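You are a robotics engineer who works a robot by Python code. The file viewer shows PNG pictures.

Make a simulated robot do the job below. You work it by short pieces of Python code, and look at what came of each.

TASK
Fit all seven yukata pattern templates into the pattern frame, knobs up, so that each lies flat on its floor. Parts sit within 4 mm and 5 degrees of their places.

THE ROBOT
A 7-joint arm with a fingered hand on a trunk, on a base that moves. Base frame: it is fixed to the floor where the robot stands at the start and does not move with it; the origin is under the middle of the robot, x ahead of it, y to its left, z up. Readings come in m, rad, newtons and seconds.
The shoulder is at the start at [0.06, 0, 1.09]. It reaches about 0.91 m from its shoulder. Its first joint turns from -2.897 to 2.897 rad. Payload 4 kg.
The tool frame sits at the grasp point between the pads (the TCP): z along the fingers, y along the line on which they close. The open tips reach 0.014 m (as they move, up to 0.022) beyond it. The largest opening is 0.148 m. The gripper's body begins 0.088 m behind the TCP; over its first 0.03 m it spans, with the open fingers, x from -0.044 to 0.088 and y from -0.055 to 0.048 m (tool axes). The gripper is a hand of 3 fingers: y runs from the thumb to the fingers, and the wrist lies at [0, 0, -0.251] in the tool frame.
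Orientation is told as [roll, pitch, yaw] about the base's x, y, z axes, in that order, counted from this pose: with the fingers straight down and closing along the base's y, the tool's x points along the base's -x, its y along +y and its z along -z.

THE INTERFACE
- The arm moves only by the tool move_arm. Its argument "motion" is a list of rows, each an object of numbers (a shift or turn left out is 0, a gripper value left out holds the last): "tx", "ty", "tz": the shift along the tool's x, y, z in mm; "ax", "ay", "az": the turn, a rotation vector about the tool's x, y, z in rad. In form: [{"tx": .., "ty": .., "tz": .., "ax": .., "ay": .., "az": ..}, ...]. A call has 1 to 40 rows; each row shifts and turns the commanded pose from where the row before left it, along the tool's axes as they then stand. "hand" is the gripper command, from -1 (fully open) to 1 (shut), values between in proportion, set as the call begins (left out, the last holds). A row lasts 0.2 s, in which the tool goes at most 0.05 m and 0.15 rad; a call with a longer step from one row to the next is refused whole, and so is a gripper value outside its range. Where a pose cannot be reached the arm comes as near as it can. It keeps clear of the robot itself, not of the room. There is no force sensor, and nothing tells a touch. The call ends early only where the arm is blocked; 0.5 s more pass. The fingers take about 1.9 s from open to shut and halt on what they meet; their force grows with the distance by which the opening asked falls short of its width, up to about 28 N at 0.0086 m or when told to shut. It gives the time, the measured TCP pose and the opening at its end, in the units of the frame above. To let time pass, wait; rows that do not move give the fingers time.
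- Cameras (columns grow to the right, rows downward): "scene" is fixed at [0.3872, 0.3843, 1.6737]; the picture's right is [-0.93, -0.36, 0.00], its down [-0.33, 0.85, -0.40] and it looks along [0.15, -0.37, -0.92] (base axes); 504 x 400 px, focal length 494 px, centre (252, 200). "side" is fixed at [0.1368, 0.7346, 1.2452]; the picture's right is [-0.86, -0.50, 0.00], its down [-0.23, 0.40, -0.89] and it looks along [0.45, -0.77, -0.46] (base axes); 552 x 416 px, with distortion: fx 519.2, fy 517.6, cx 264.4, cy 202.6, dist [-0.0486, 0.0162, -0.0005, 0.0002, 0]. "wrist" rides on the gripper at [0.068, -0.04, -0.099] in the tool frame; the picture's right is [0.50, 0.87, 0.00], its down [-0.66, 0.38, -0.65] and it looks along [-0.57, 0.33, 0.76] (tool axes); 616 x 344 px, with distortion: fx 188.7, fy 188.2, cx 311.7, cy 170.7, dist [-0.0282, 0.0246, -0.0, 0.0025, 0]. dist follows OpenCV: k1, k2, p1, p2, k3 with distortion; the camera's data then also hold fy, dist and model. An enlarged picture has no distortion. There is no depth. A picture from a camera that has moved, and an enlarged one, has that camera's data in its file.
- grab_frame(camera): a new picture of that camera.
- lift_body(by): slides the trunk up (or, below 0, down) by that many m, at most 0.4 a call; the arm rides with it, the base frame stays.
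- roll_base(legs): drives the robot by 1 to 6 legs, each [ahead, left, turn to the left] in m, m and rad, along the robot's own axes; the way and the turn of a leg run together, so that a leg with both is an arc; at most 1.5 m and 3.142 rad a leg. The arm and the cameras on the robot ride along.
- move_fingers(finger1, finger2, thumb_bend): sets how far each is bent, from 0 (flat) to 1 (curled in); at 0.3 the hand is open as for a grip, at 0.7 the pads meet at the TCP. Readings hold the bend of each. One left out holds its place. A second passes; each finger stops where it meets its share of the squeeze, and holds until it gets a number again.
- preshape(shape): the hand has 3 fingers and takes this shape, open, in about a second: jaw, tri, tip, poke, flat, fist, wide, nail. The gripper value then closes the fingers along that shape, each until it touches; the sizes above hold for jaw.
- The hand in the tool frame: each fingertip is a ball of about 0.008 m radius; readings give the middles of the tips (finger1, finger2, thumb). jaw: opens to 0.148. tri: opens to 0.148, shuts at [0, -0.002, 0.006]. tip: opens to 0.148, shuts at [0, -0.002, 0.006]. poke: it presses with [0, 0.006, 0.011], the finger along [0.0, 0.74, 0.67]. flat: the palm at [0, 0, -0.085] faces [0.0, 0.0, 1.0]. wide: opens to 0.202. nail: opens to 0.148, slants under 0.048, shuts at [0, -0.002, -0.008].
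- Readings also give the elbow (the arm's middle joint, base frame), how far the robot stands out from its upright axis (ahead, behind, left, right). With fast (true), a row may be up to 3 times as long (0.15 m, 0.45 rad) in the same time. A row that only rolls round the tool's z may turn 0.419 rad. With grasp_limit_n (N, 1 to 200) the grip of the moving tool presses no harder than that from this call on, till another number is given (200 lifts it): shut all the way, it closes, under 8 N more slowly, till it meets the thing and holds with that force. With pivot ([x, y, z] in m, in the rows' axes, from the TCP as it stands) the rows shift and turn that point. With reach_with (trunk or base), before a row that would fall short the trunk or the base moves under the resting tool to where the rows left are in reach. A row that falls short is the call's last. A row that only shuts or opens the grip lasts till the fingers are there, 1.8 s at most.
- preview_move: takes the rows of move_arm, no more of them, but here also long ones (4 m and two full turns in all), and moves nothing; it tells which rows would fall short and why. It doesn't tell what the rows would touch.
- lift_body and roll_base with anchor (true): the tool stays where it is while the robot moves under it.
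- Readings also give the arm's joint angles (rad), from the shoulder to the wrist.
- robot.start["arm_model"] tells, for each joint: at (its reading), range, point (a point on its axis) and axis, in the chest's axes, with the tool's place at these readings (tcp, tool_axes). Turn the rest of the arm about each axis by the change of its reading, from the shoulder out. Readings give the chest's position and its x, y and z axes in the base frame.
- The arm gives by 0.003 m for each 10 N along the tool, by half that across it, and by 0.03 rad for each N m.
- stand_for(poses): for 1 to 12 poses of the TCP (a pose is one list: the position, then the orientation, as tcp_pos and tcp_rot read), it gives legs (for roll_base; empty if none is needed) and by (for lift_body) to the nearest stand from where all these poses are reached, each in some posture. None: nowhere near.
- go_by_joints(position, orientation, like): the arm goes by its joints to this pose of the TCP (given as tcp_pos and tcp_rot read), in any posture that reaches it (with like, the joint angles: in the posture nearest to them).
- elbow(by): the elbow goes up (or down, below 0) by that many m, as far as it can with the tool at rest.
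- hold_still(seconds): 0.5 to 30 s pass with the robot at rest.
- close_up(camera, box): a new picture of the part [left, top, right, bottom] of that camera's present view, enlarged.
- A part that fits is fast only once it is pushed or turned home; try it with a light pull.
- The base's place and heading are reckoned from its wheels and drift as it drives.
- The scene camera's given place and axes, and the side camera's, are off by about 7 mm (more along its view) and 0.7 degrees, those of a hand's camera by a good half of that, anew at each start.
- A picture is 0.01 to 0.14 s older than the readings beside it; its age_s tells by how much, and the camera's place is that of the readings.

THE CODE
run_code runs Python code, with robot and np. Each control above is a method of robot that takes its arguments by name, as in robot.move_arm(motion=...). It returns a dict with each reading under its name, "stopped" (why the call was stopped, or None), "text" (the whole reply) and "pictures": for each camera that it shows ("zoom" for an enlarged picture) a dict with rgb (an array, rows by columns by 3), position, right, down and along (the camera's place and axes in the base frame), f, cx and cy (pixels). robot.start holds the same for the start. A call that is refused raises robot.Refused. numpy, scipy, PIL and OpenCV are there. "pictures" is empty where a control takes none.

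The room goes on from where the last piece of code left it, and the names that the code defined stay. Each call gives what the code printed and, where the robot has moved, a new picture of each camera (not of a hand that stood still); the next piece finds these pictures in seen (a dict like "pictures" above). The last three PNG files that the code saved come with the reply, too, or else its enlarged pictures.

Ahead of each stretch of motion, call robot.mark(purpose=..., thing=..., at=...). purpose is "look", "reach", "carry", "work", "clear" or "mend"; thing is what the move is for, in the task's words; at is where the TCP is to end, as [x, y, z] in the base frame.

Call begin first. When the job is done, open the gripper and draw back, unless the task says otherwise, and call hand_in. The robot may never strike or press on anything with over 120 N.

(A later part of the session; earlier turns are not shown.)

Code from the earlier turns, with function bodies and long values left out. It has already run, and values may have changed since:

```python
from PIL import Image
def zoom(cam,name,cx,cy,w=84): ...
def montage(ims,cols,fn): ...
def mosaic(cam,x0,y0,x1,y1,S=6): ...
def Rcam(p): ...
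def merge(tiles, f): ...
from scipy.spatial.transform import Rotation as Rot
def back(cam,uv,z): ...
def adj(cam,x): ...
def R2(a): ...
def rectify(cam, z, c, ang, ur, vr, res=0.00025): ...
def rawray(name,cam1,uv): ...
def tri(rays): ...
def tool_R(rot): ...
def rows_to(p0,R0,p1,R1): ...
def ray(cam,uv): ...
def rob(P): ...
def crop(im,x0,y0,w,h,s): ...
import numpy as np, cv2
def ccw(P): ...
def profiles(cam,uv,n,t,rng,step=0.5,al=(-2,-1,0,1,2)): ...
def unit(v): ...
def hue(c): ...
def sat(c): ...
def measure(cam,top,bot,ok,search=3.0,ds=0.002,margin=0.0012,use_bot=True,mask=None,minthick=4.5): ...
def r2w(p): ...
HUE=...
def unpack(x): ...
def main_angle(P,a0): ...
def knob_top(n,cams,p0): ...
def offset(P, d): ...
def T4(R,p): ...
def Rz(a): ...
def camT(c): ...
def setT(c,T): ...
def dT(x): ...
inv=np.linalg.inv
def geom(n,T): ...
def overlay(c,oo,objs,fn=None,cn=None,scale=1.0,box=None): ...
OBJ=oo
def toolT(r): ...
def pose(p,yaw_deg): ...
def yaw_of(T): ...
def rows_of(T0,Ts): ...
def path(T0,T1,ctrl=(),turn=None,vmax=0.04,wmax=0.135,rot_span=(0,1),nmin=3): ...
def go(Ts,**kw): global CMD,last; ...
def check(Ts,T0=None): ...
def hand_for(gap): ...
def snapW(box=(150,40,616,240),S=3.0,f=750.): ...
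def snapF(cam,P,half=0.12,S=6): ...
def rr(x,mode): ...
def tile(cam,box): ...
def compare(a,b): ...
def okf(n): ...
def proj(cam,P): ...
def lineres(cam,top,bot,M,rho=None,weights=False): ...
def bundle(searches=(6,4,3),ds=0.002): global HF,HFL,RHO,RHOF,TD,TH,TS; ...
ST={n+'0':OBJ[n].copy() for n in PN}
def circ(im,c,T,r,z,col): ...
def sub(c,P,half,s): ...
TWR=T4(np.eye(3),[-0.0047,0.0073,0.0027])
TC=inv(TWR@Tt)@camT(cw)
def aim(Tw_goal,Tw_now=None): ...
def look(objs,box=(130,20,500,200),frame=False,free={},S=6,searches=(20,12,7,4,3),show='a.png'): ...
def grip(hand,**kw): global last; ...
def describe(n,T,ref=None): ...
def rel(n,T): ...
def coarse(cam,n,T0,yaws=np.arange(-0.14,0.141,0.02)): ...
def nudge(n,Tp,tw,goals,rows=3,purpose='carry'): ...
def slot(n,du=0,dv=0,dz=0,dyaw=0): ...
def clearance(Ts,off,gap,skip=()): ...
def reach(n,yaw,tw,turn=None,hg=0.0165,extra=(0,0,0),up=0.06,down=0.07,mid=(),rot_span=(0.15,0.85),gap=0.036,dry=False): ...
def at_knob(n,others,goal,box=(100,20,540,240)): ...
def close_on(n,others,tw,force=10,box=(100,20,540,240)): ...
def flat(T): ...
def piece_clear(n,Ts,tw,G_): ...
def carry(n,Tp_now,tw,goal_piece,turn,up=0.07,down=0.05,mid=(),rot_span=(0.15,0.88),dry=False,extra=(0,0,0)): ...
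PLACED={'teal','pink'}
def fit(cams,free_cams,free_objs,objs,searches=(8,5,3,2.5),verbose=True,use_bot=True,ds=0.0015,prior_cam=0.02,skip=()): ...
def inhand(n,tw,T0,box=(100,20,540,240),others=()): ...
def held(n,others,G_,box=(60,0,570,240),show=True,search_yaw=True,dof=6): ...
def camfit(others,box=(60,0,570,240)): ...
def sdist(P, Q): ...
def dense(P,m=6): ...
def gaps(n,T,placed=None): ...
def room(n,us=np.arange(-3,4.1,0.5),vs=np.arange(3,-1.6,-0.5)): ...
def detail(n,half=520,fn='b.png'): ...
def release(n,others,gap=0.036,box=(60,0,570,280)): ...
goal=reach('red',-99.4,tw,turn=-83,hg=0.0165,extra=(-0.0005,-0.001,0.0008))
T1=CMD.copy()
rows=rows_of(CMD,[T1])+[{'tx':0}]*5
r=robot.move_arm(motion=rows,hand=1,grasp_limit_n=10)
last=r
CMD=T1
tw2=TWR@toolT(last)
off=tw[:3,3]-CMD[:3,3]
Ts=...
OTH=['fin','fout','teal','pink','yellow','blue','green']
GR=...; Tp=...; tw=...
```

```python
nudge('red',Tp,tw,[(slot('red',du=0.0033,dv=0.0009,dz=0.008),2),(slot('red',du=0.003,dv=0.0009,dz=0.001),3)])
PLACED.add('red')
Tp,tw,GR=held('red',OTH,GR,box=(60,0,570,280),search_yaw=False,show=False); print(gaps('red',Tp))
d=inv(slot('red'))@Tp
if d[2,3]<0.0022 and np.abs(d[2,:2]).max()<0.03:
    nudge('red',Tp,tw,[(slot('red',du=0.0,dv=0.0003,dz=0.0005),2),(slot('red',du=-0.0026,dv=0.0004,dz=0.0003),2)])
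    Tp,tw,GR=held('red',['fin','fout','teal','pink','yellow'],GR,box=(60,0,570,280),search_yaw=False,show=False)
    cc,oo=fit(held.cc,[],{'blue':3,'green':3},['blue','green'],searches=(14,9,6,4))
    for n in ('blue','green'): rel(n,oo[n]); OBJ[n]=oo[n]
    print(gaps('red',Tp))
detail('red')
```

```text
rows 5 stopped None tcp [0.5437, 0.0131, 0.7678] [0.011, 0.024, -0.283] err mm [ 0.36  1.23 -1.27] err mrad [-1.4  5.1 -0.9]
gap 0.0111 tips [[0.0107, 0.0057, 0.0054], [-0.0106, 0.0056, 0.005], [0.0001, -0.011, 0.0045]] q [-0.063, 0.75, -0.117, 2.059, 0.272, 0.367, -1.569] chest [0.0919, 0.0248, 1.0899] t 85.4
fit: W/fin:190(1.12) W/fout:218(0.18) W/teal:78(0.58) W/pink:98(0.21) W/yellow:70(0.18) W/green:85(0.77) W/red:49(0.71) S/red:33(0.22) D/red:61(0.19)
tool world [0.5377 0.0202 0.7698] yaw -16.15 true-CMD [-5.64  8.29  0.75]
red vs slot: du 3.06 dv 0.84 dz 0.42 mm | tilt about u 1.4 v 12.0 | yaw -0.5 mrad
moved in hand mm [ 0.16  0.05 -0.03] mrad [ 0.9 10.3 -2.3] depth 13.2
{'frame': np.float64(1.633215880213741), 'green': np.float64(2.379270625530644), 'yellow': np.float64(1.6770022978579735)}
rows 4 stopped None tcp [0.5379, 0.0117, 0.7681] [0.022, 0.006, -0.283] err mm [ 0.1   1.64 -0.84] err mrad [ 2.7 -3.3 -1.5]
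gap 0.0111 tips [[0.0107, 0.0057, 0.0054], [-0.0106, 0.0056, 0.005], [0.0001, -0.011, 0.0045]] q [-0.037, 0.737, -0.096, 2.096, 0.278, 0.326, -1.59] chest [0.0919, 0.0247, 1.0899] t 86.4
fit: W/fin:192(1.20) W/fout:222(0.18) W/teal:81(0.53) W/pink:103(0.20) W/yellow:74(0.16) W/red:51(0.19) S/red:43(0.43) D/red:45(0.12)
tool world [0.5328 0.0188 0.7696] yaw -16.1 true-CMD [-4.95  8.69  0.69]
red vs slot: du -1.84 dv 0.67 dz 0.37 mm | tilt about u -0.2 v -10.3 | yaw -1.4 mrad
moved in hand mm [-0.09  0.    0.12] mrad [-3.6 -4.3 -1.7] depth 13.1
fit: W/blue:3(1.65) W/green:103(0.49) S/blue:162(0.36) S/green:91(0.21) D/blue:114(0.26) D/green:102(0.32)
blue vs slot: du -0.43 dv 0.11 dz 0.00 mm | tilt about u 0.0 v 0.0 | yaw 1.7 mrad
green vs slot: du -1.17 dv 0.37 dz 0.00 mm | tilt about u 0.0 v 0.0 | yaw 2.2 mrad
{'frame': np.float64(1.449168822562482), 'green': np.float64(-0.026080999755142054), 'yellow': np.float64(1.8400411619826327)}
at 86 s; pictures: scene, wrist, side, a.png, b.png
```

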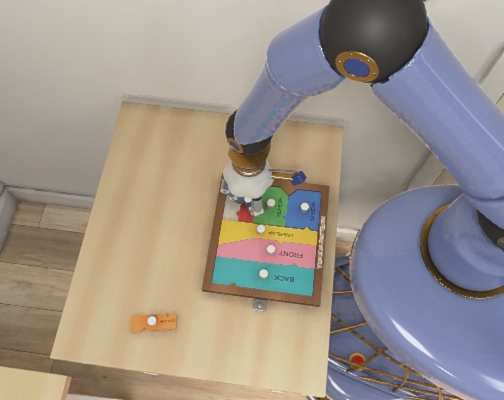

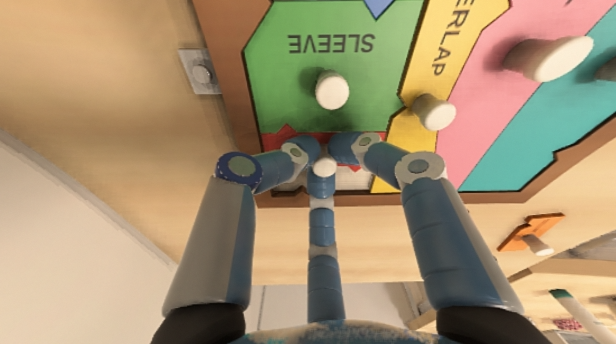

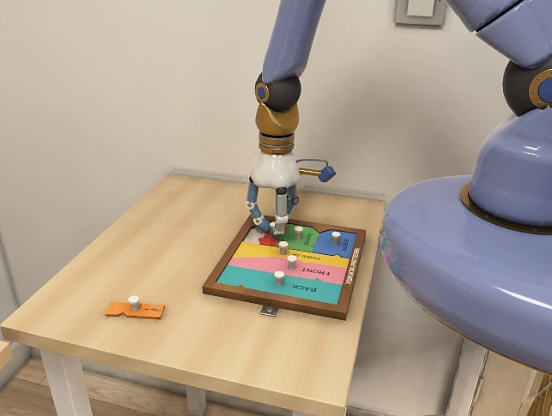

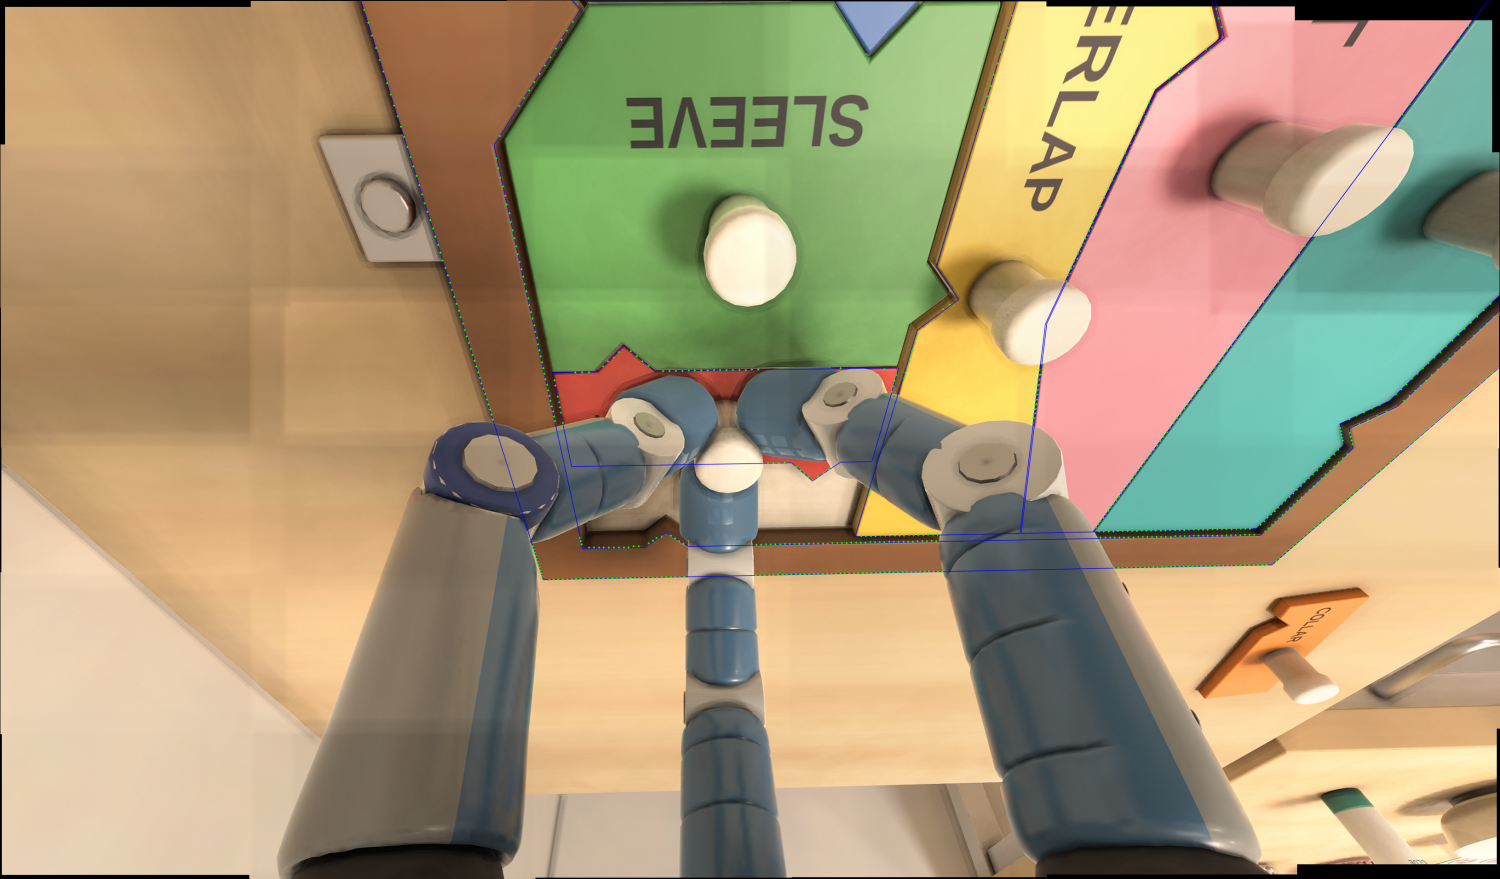

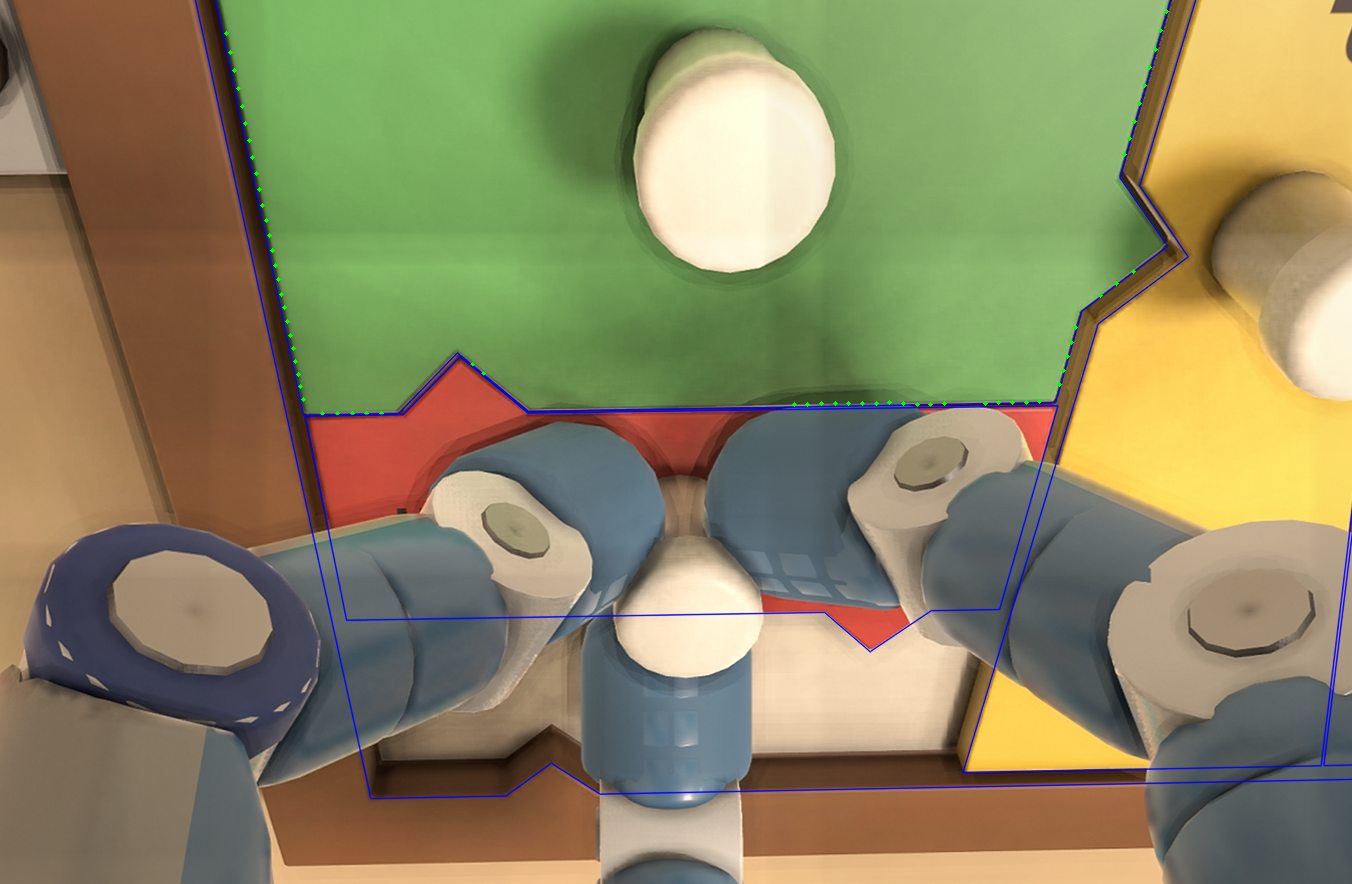

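```python
tw=release('red',OTH); detail('red')
reach('orange',-34,tw,turn=-18,hg=0.0163,extra=(-0.0005,0.0005,0.0012),dry=True)
room('orange',us=np.arange(-3,1.1,0.5))
```

```text
least finger-knob clearance mm 7.7 ('yellow', 0)
gap 0.0355 tips [[0.0225, 0.0117, 0.0047], [-0.0221, 0.0135, 0.0053], [-0.0003, -0.0248, 0.0054]] bend [0.61, 0.6, 0.6] tcp [0.5375, 0.0117, 0.7684] [0.022, 0.005, -0.282] t 87.9 None
fit: W/fin:183(1.21) W/fout:227(0.21) W/teal:66(0.71) W/pink:72(0.32) W/yellow:86(0.20) W/blue:5(1.08) W/green:74(0.33) W/red:40(0.17) S/red:46(0.22) D/red:56(0.17)
tool world [0.5323 0.0186 0.7699] yaw -16.11 true-CMD [-5.46  8.55  0.93]
red vs slot: du -1.77 dv 0.59 dz 0.00 mm | tilt about u 0.0 v 0.0 | yaw 0.4 mrad
moved in hand mm [ 0.6  -0.06 -0.61] mrad [ 0.4 10.   1.9] depth 13.7
{'frame': np.float64(1.383626096517092), 'green': np.float64(0.1180308612480415), 'yellow': np.float64(1.9182129053773276)}
z [0.779 0.798 0.809 0.814 0.818 0.819 0.819 0.817 0.814 0.807 0.794 0.773 0.765]
yaw [-16. -17. -19. -21. -23. -24. -26. -28. -30. -32. -34. -34. -34.]
least finger-knob clearance mm 5.3 ('red', 1)
every row is in reach
       3.0   2.5   2.0   1.5   1.0   0.5   0.0  -0.5  -1.0  -1.5
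 1.0  -2.0  -1.7  -1.3  -1.0  -0.6  -0.3  -0.2  -0.3  -0.6  -1.0
 0.5  -1.7  -1.3  -1.0  -0.6  -0.3   0.1   0.3   0.1  -0.3  -0.7
 0.0  -1.3  -1.0  -0.6  -0.3   0.1   0.4   0.8   0.3  -0.2  -0.7
-0.5  -1.0  -0.6  -0.3   0.1   0.4   0.8   0.8   0.3  -0.2  -0.7
-1.0  -0.6  -0.3   0.1   0.4   0.8   1.2   0.8   0.3  -0.2  -0.7
-1.5  -0.7  -0.4   0.0   0.4   0.7   0.9   0.6   0.2  -0.2  -0.7
-2.0  -1.1  -0.7  -0.4   0.0   0.4   0.6   0.2  -0.1  -0.5  -0.8
-2.5  -1.4  -1.1  -0.7  -0.4   0.0   0.1  -0.1  -0.5  -0.8  -1.2
-3.0  -1.8  -1.4  -1.1  -0.7  -0.4  -0.4  -0.5  -0.8  -1.2  -1.5
at 88 s; pictures: scene, wrist, side, a.png, b.png
```

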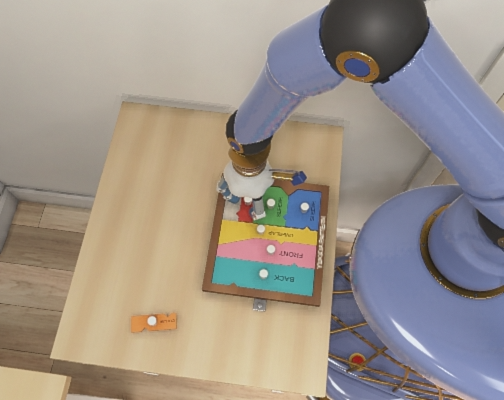

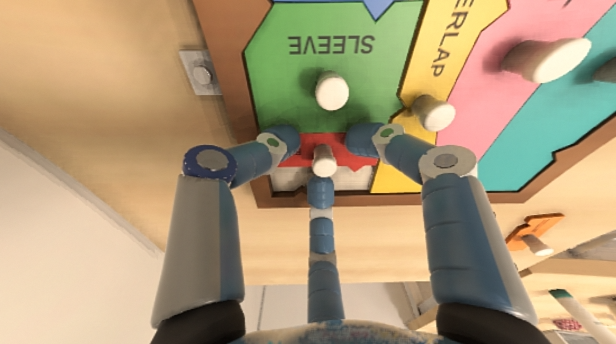

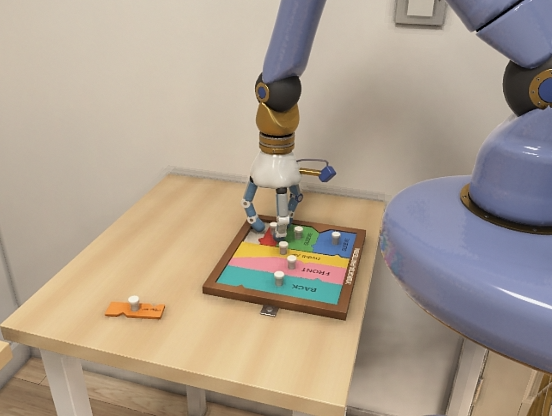

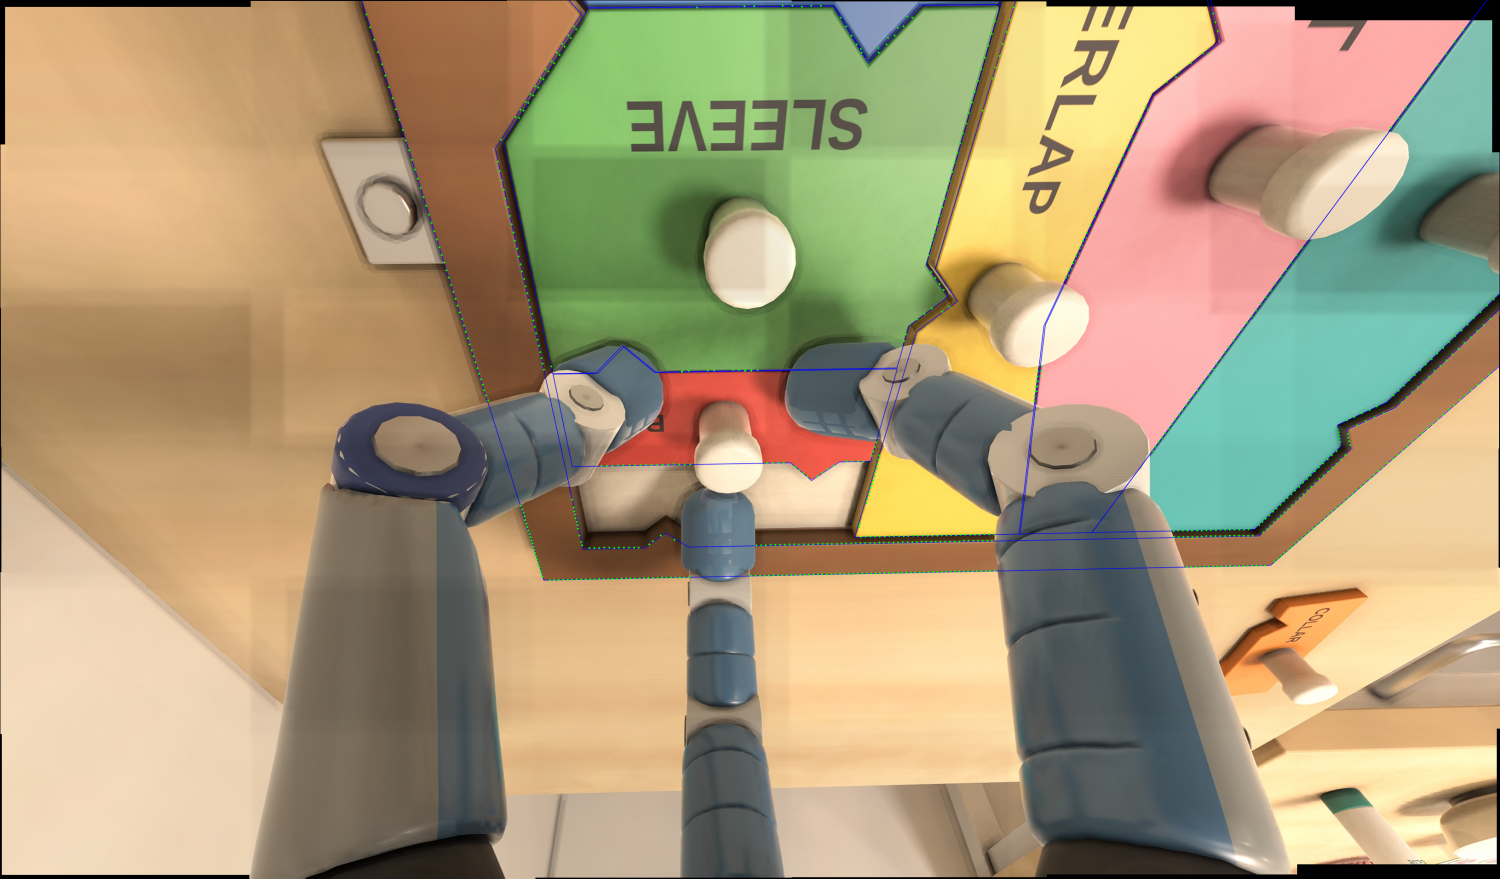

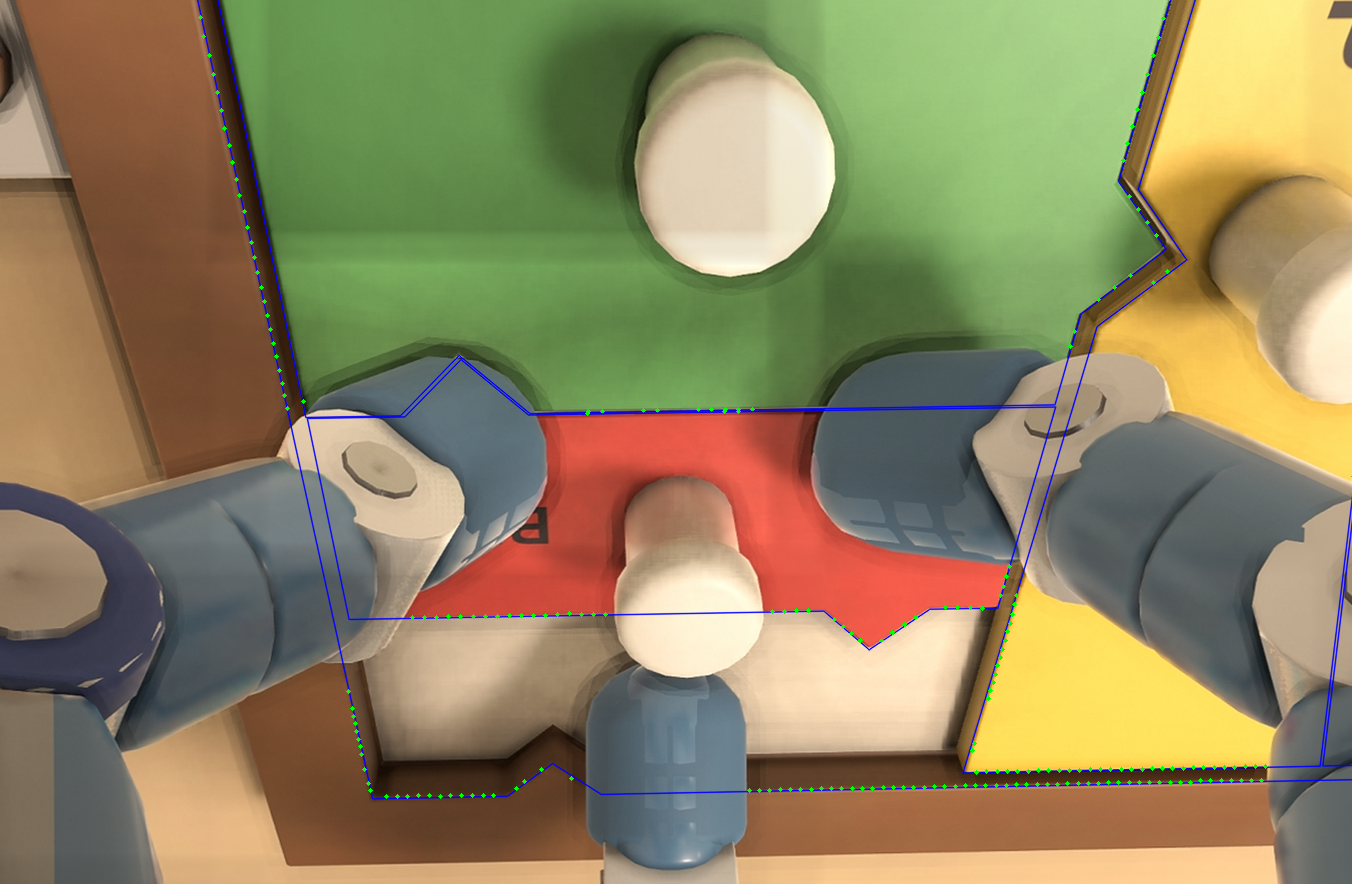

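```python
goal=reach('orange',-34,tw,turn=-18,hg=0.0162,extra=(-0.0005,0.0005,0.0009))
if goal is not None:
    tw=camfit(['orange'],box=(160,40,480,240)); print('tool - knob mm',np.round((tw[:3,3]-OBJ['orange'][:3,3])*1000,2))
    pr=TWR@toolT(last); print('by readings',np.round((pr[:3,3]-OBJ['orange'][:3,3])*1000,2))
    d=robot.close_up(camera='wrist',box=[220,80,426,200])['pictures']['zoom']; Image.fromarray(d['rgb']).save('a.png')
```

```text
z [0.779 0.798 0.809 0.814 0.817 0.819 0.819 0.817 0.813 0.807 0.793 0.773 0.764]
yaw [-16. -17. -19. -21. -23. -24. -26. -28. -30. -32. -34. -34. -34.]
least finger-knob clearance mm 5.3 ('red', 1)
every row is in reach
rows 13 stopped None tcp [0.6142, 0.2981, 0.7635] [-0.003, 0.006, -0.59] err mm [ 0.29  1.47 -0.77] err mrad [0.8 1.5 3.8]
gap 0.0352 tips [[0.0225, 0.0117, 0.0047], [-0.0221, 0.0135, 0.0053], [-0.0009, -0.0259, 0.0063]] q [-0.714, 1.028, -0.279, 1.443, 0.37, 0.728, -0.698] chest [0.0919, 0.0248, 1.0895] t 90.8
fit: W/orange:30(0.75)
tool world [0.6091 0.3056 0.7668] vs predicted mm [-0.38  0.2   0.56] mrad [-100.2    2.6  -87.2] true-CMD [-4.78  8.98  2.48]
tool - knob mm [ 0.18  0.93 18.65]
by readings [ 0.56  0.73 18.1 ]
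at 91 s; pictures: scene, wrist, side, a.png
```

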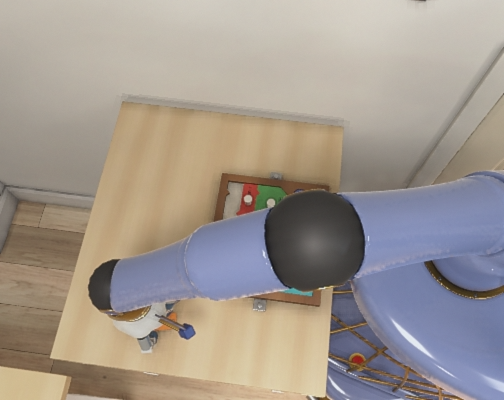

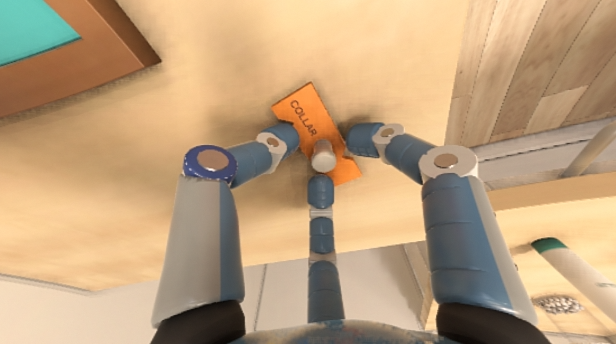

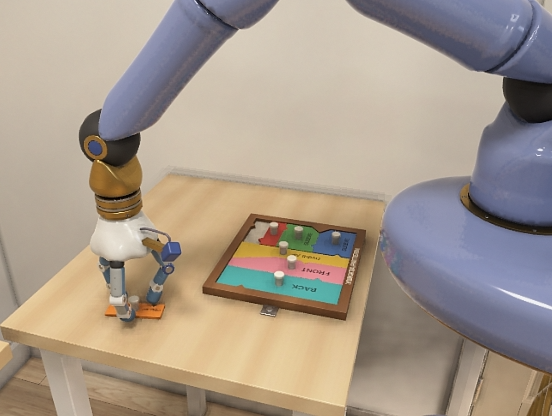

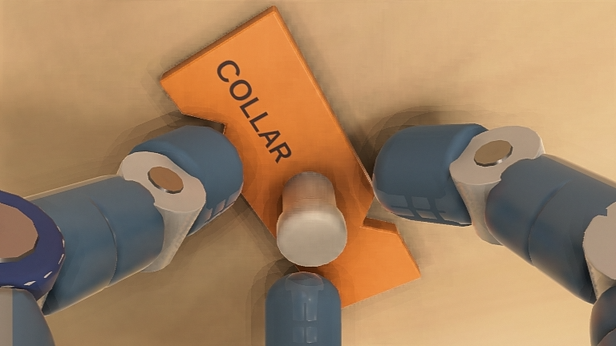

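```python
HUE['orange']=(25,7,0.56)
Wm=snapW(box=(0,0,500,240),S=6,f=1130.)
T0=TWR@toolT(last); T0[:3,3]+=[-0.0005,0,-0.0006]
cc,_=fit(dict(W=setT(Wm,T0@TC)),['W'],{},['orange','fout','fin','teal'],searches=(18,12,8,5,4),prior_cam=0.002)
tw=camT(cc['W'])@inv(TC); print('tool - knob mm',np.round((tw[:3,3]-OBJ['orange'][:3,3])*1000,2),'true-CMD',np.round((tw[:3,3]-CMD[:3,3])*1000,2),np.round(Rot.from_matrix(tw[:3,:3]@T0[:3,:3].T).as_rotvec()*1000,1))
overlay(cc['W'],OBJ,['orange','fout','fin','teal'],'a.png','W',scale=0.5);
```

```text
fit: W/orange:138(0.45) W/fout:100(0.74) W/fin:44(0.14) W/teal:18(1.41)
tool - knob mm [ 0.75 -0.03 15.83] true-CMD [-4.22  8.02 -0.34] [ 1.4  3.7 -1.3]
at 91 s; pictures: a.png
```

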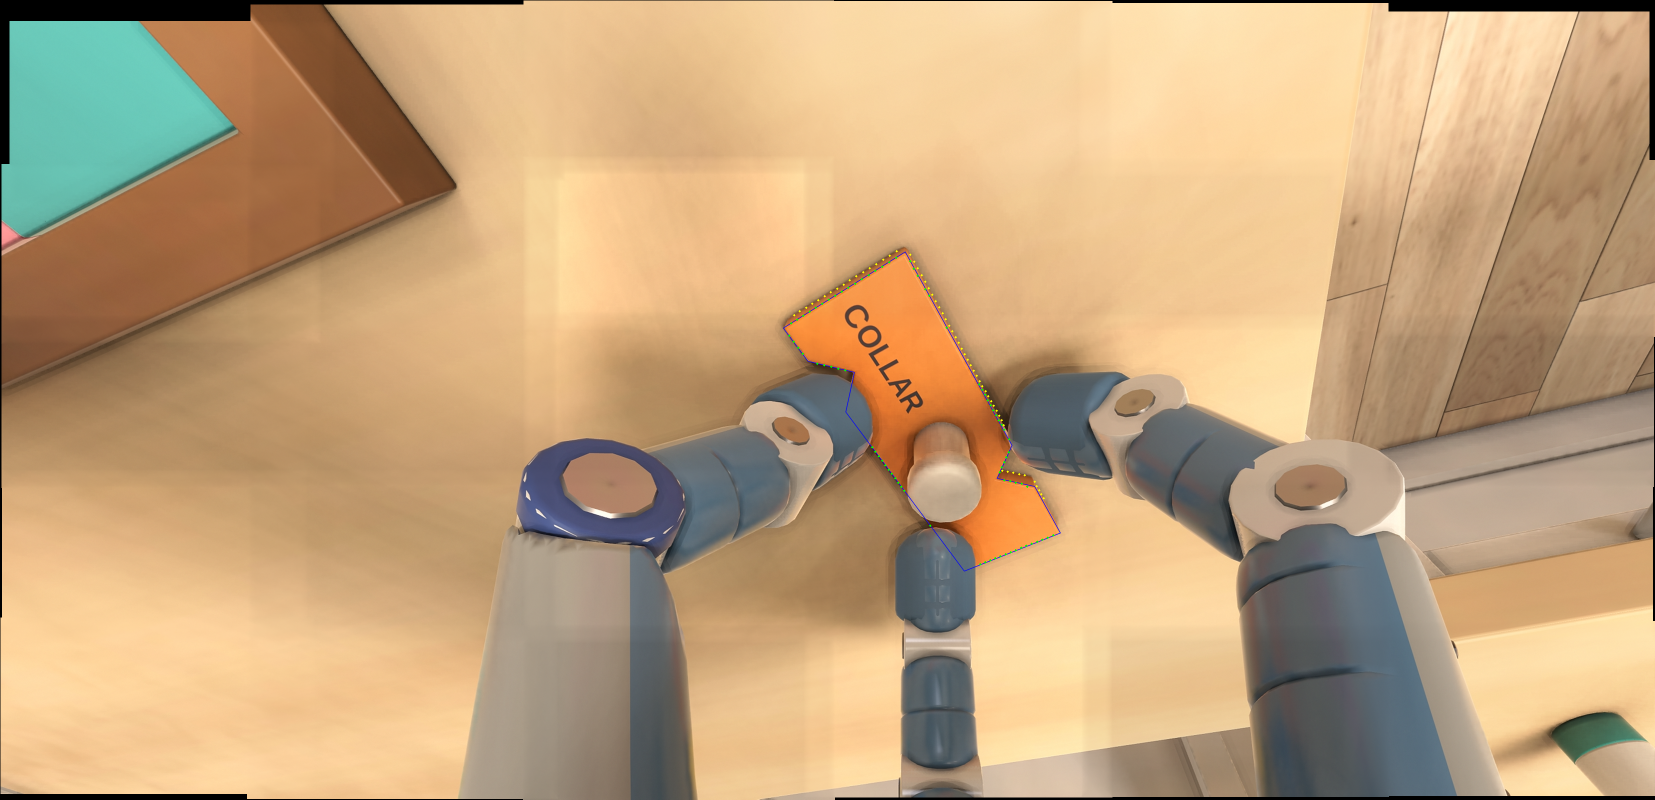

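```python
grip(1,grasp_limit_n=10)
def inhand2(n,tw,T0,box=(160,40,480,240)):
    Wm=snapW(box=box,S=6,f=1130.); cam=setT(Wm,tw@TC)
    OBJ[n]=T0.copy(); OBJ[n][2,3]+=0.0012
    top,_=geom(n,T0); lo=top.min(0)-0.015; hi=top.max(0)+0.015
    pts=np.array([[a,b,T0[2,3]] for a in (lo[0],hi[0]) for b in (lo[1],hi[1])])
    cams=dict(W=cam,S=snapF('scene',pts),D=snapF('side',pts))
    cc,oo=fit(cams,[],{n:3},[n],searches=(25,14),verbose=False,use_bot=False); OBJ[n]=oo[n]
    cc,oo=fit(cams,[],{n:6},[n],searches=(12,7,4,3))
    describe(n,oo[n],T0); OBJ[n]=oo[n]
    print('in tool mm',np.round((inv(tw)@oo[n])[:3,3]*1000,2))
    a=overlay(cc['W'],oo,[n],None,'W',scale=1000/Wm['rgb'].shape[1]); b=overlay(cc['D'],oo,[n],None,'D'); b=cv2.resize(b,None,fx=a.shape[0]/b.shape[0],fy=a.shape[0]/b.shape[0])
    im=np.hstack([a,b[:a.shape[0]]]); s=min(1,1900/im.shape[1]); Image.fromarray(cv2.resize(im,None,fx=s,fy=s,interpolation=cv2.INTER_AREA)).save('a.png')
    return oo[n]
Tp=inhand2('orange',tw,ST['orange0'])
off=tw[:3,3]-CMD[:3,3]
carry('orange',Tp,tw,slot('orange',du=-0.001,dv=0.0005,dz=0.011),turn=-102,up=0.07,down=0.055,extra=off-np.array([-0.0038,0.0083,0.0003]),dry=True);
```

```text
gap 0.009 tips [[0.012, 0.0071, 0.0057], [-0.0102, 0.0043, 0.0047], [0.0003, -0.0109, 0.0047]] bend [0.67, 0.69, 0.68] tcp [0.6142, 0.298, 0.7637] [-0.001, 0.004, -0.59] t 92.5 None
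fit: W/orange:84(0.80) S/orange:9(1.09) D/orange:139(0.52)
orange shift mm [0.73 0.92 2.18] rot mrad [-25.7  22.4  -2.2]
in tool mm [ 0.41  0.83 13.65]
z [0.773 0.793 0.803 0.809 0.814 0.817 0.819 0.821 0.822 0.823 0.823 0.822 0.821 0.82  0.817 0.814 0.809 0.802 0.788 0.781]
yaw [ -34.  -34.  -41.  -47.  -53.  -59.  -65.  -71.  -77.  -83.  -89.  -95. -102. -108. -114. -120. -127. -134. -136. -136.]
least template-knob clearance mm 7.6 ('red', 19)
least finger-knob clearance mm 6.4 ('red', 19)
every row is in reach
at 93 s; pictures: scene, wrist, side, a.png
```

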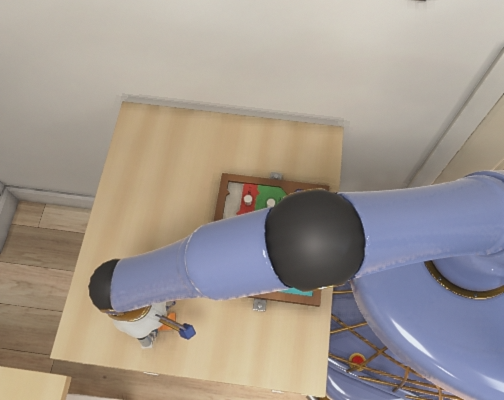

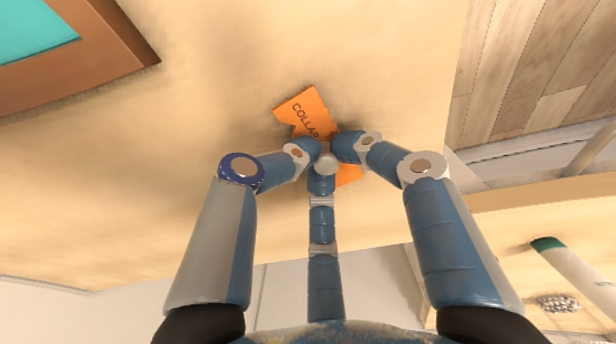

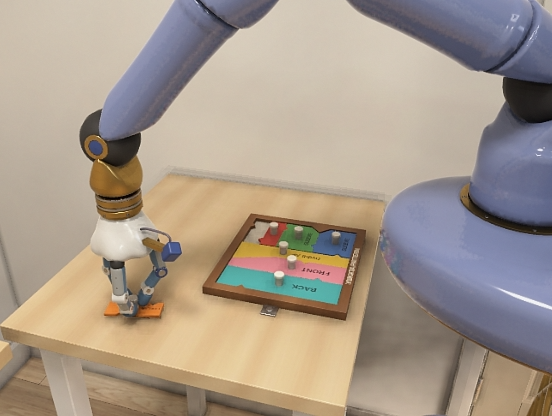

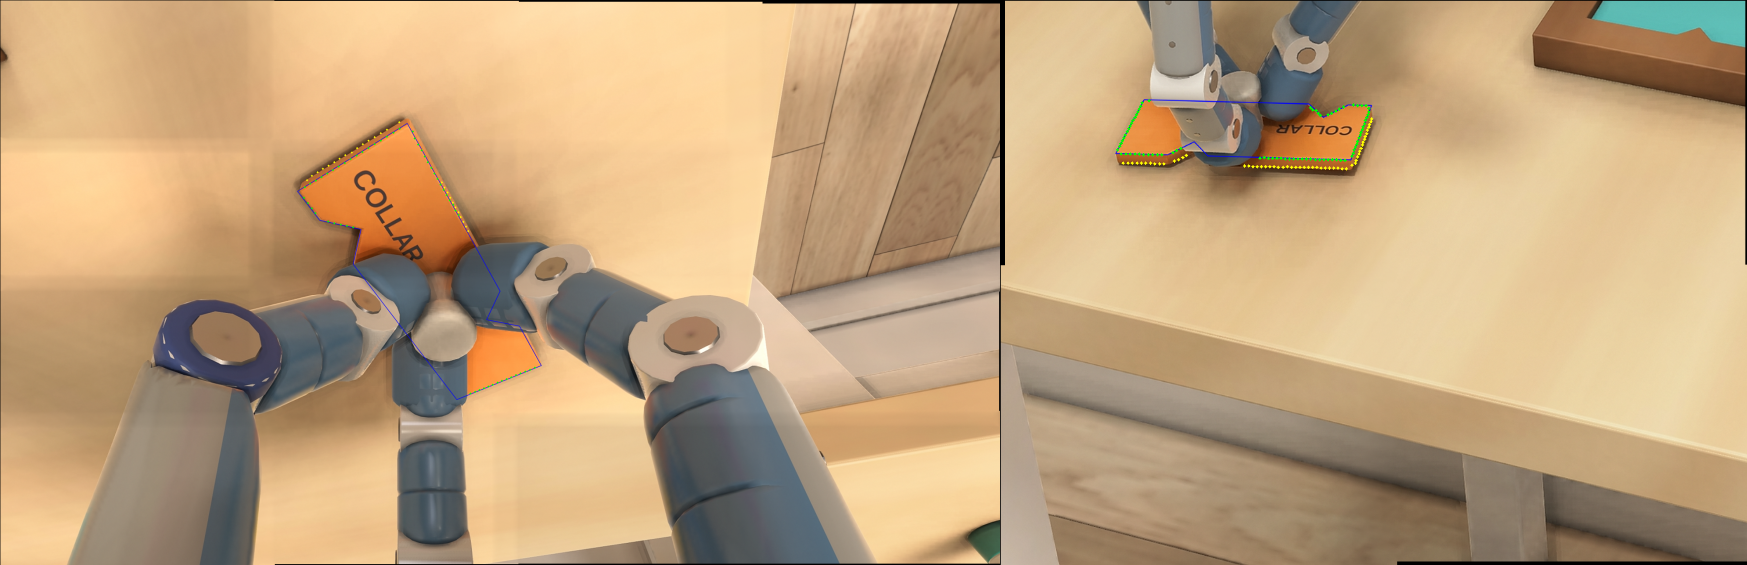

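```python
Ts,GR=carry('orange',Tp,tw,slot('orange',du=-0.0004,dv=0.0005,dz=0.011),turn=-102,up=0.07,down=0.055,extra=off-np.array([-0.0038,0.0083,0.0003]))
OTH=['fin','fout','teal','pink','yellow','blue','green','red']
if Ts is not None:
    Tp,tw,GR=held('orange',OTH,GR,box=(60,0,570,280),search_yaw=False); print(gaps('orange',Tp)); detail('orange',fn='c.png')
```

```text
z [0.773 0.793 0.803 0.809 0.814 0.817 0.819 0.821 0.822 0.823 0.823 0.822 0.821 0.82  0.817 0.814 0.809 0.802 0.788 0.781]
yaw [ -34.  -34.  -41.  -47.  -53.  -59.  -65.  -71.  -77.  -83.  -89.  -95. -102. -108. -114. -120. -127. -134. -136. -136.]
least template-knob clearance mm 8.2 ('red', 19)
least finger-knob clearance mm 6.9 ('red', 19)
every row is in reach
rows 20 stopped None tcp [0.5672, 0.0207, 0.7782] [0.034, -0.002, -2.375] err mm [ 0.49  1.35 -2.33] err mrad [-3.6 -0.6  2.6]
gap 0.0094 tips [[0.012, 0.0071, 0.0057], [-0.009, 0.004, 0.0048], [0.0003, -0.0109, 0.0047]] q [-0.501, 0.85, -0.599, 2.016, 0.906, 0.534, 0.058] chest [0.0938, 0.0251, 1.0897] t 96.9
fit: W/fin:152(0.82) W/fout:206(0.32) W/teal:8(1.18) W/pink:85(0.89) W/yellow:250(0.29) W/blue:59(0.71) W/green:92(0.21) W/red:43(0.48) W/orange:92(1.19) S/orange:60(0.16) D/orange:107(0.30)
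tool world [0.5633 0.0281 0.7795] yaw -136.07 true-CMD [-3.38  8.73 -1.02]
orange vs slot: du 0.44 dv 0.52 dz 10.13 mm | tilt about u 12.2 v -3.3 | yaw -19.3 mrad
moved in hand mm [ 0.44 -0.2   0.45] mrad [ 19.7 -11.7 -19.3] depth 13.2
{'frame': np.float64(-0.43372719988966785), 'red': np.float64(2.188376818030146), 'yellow': np.float64(1.7226690648366714)}
at 97 s; pictures: scene, wrist, side, a.png, b.png, c.png
```

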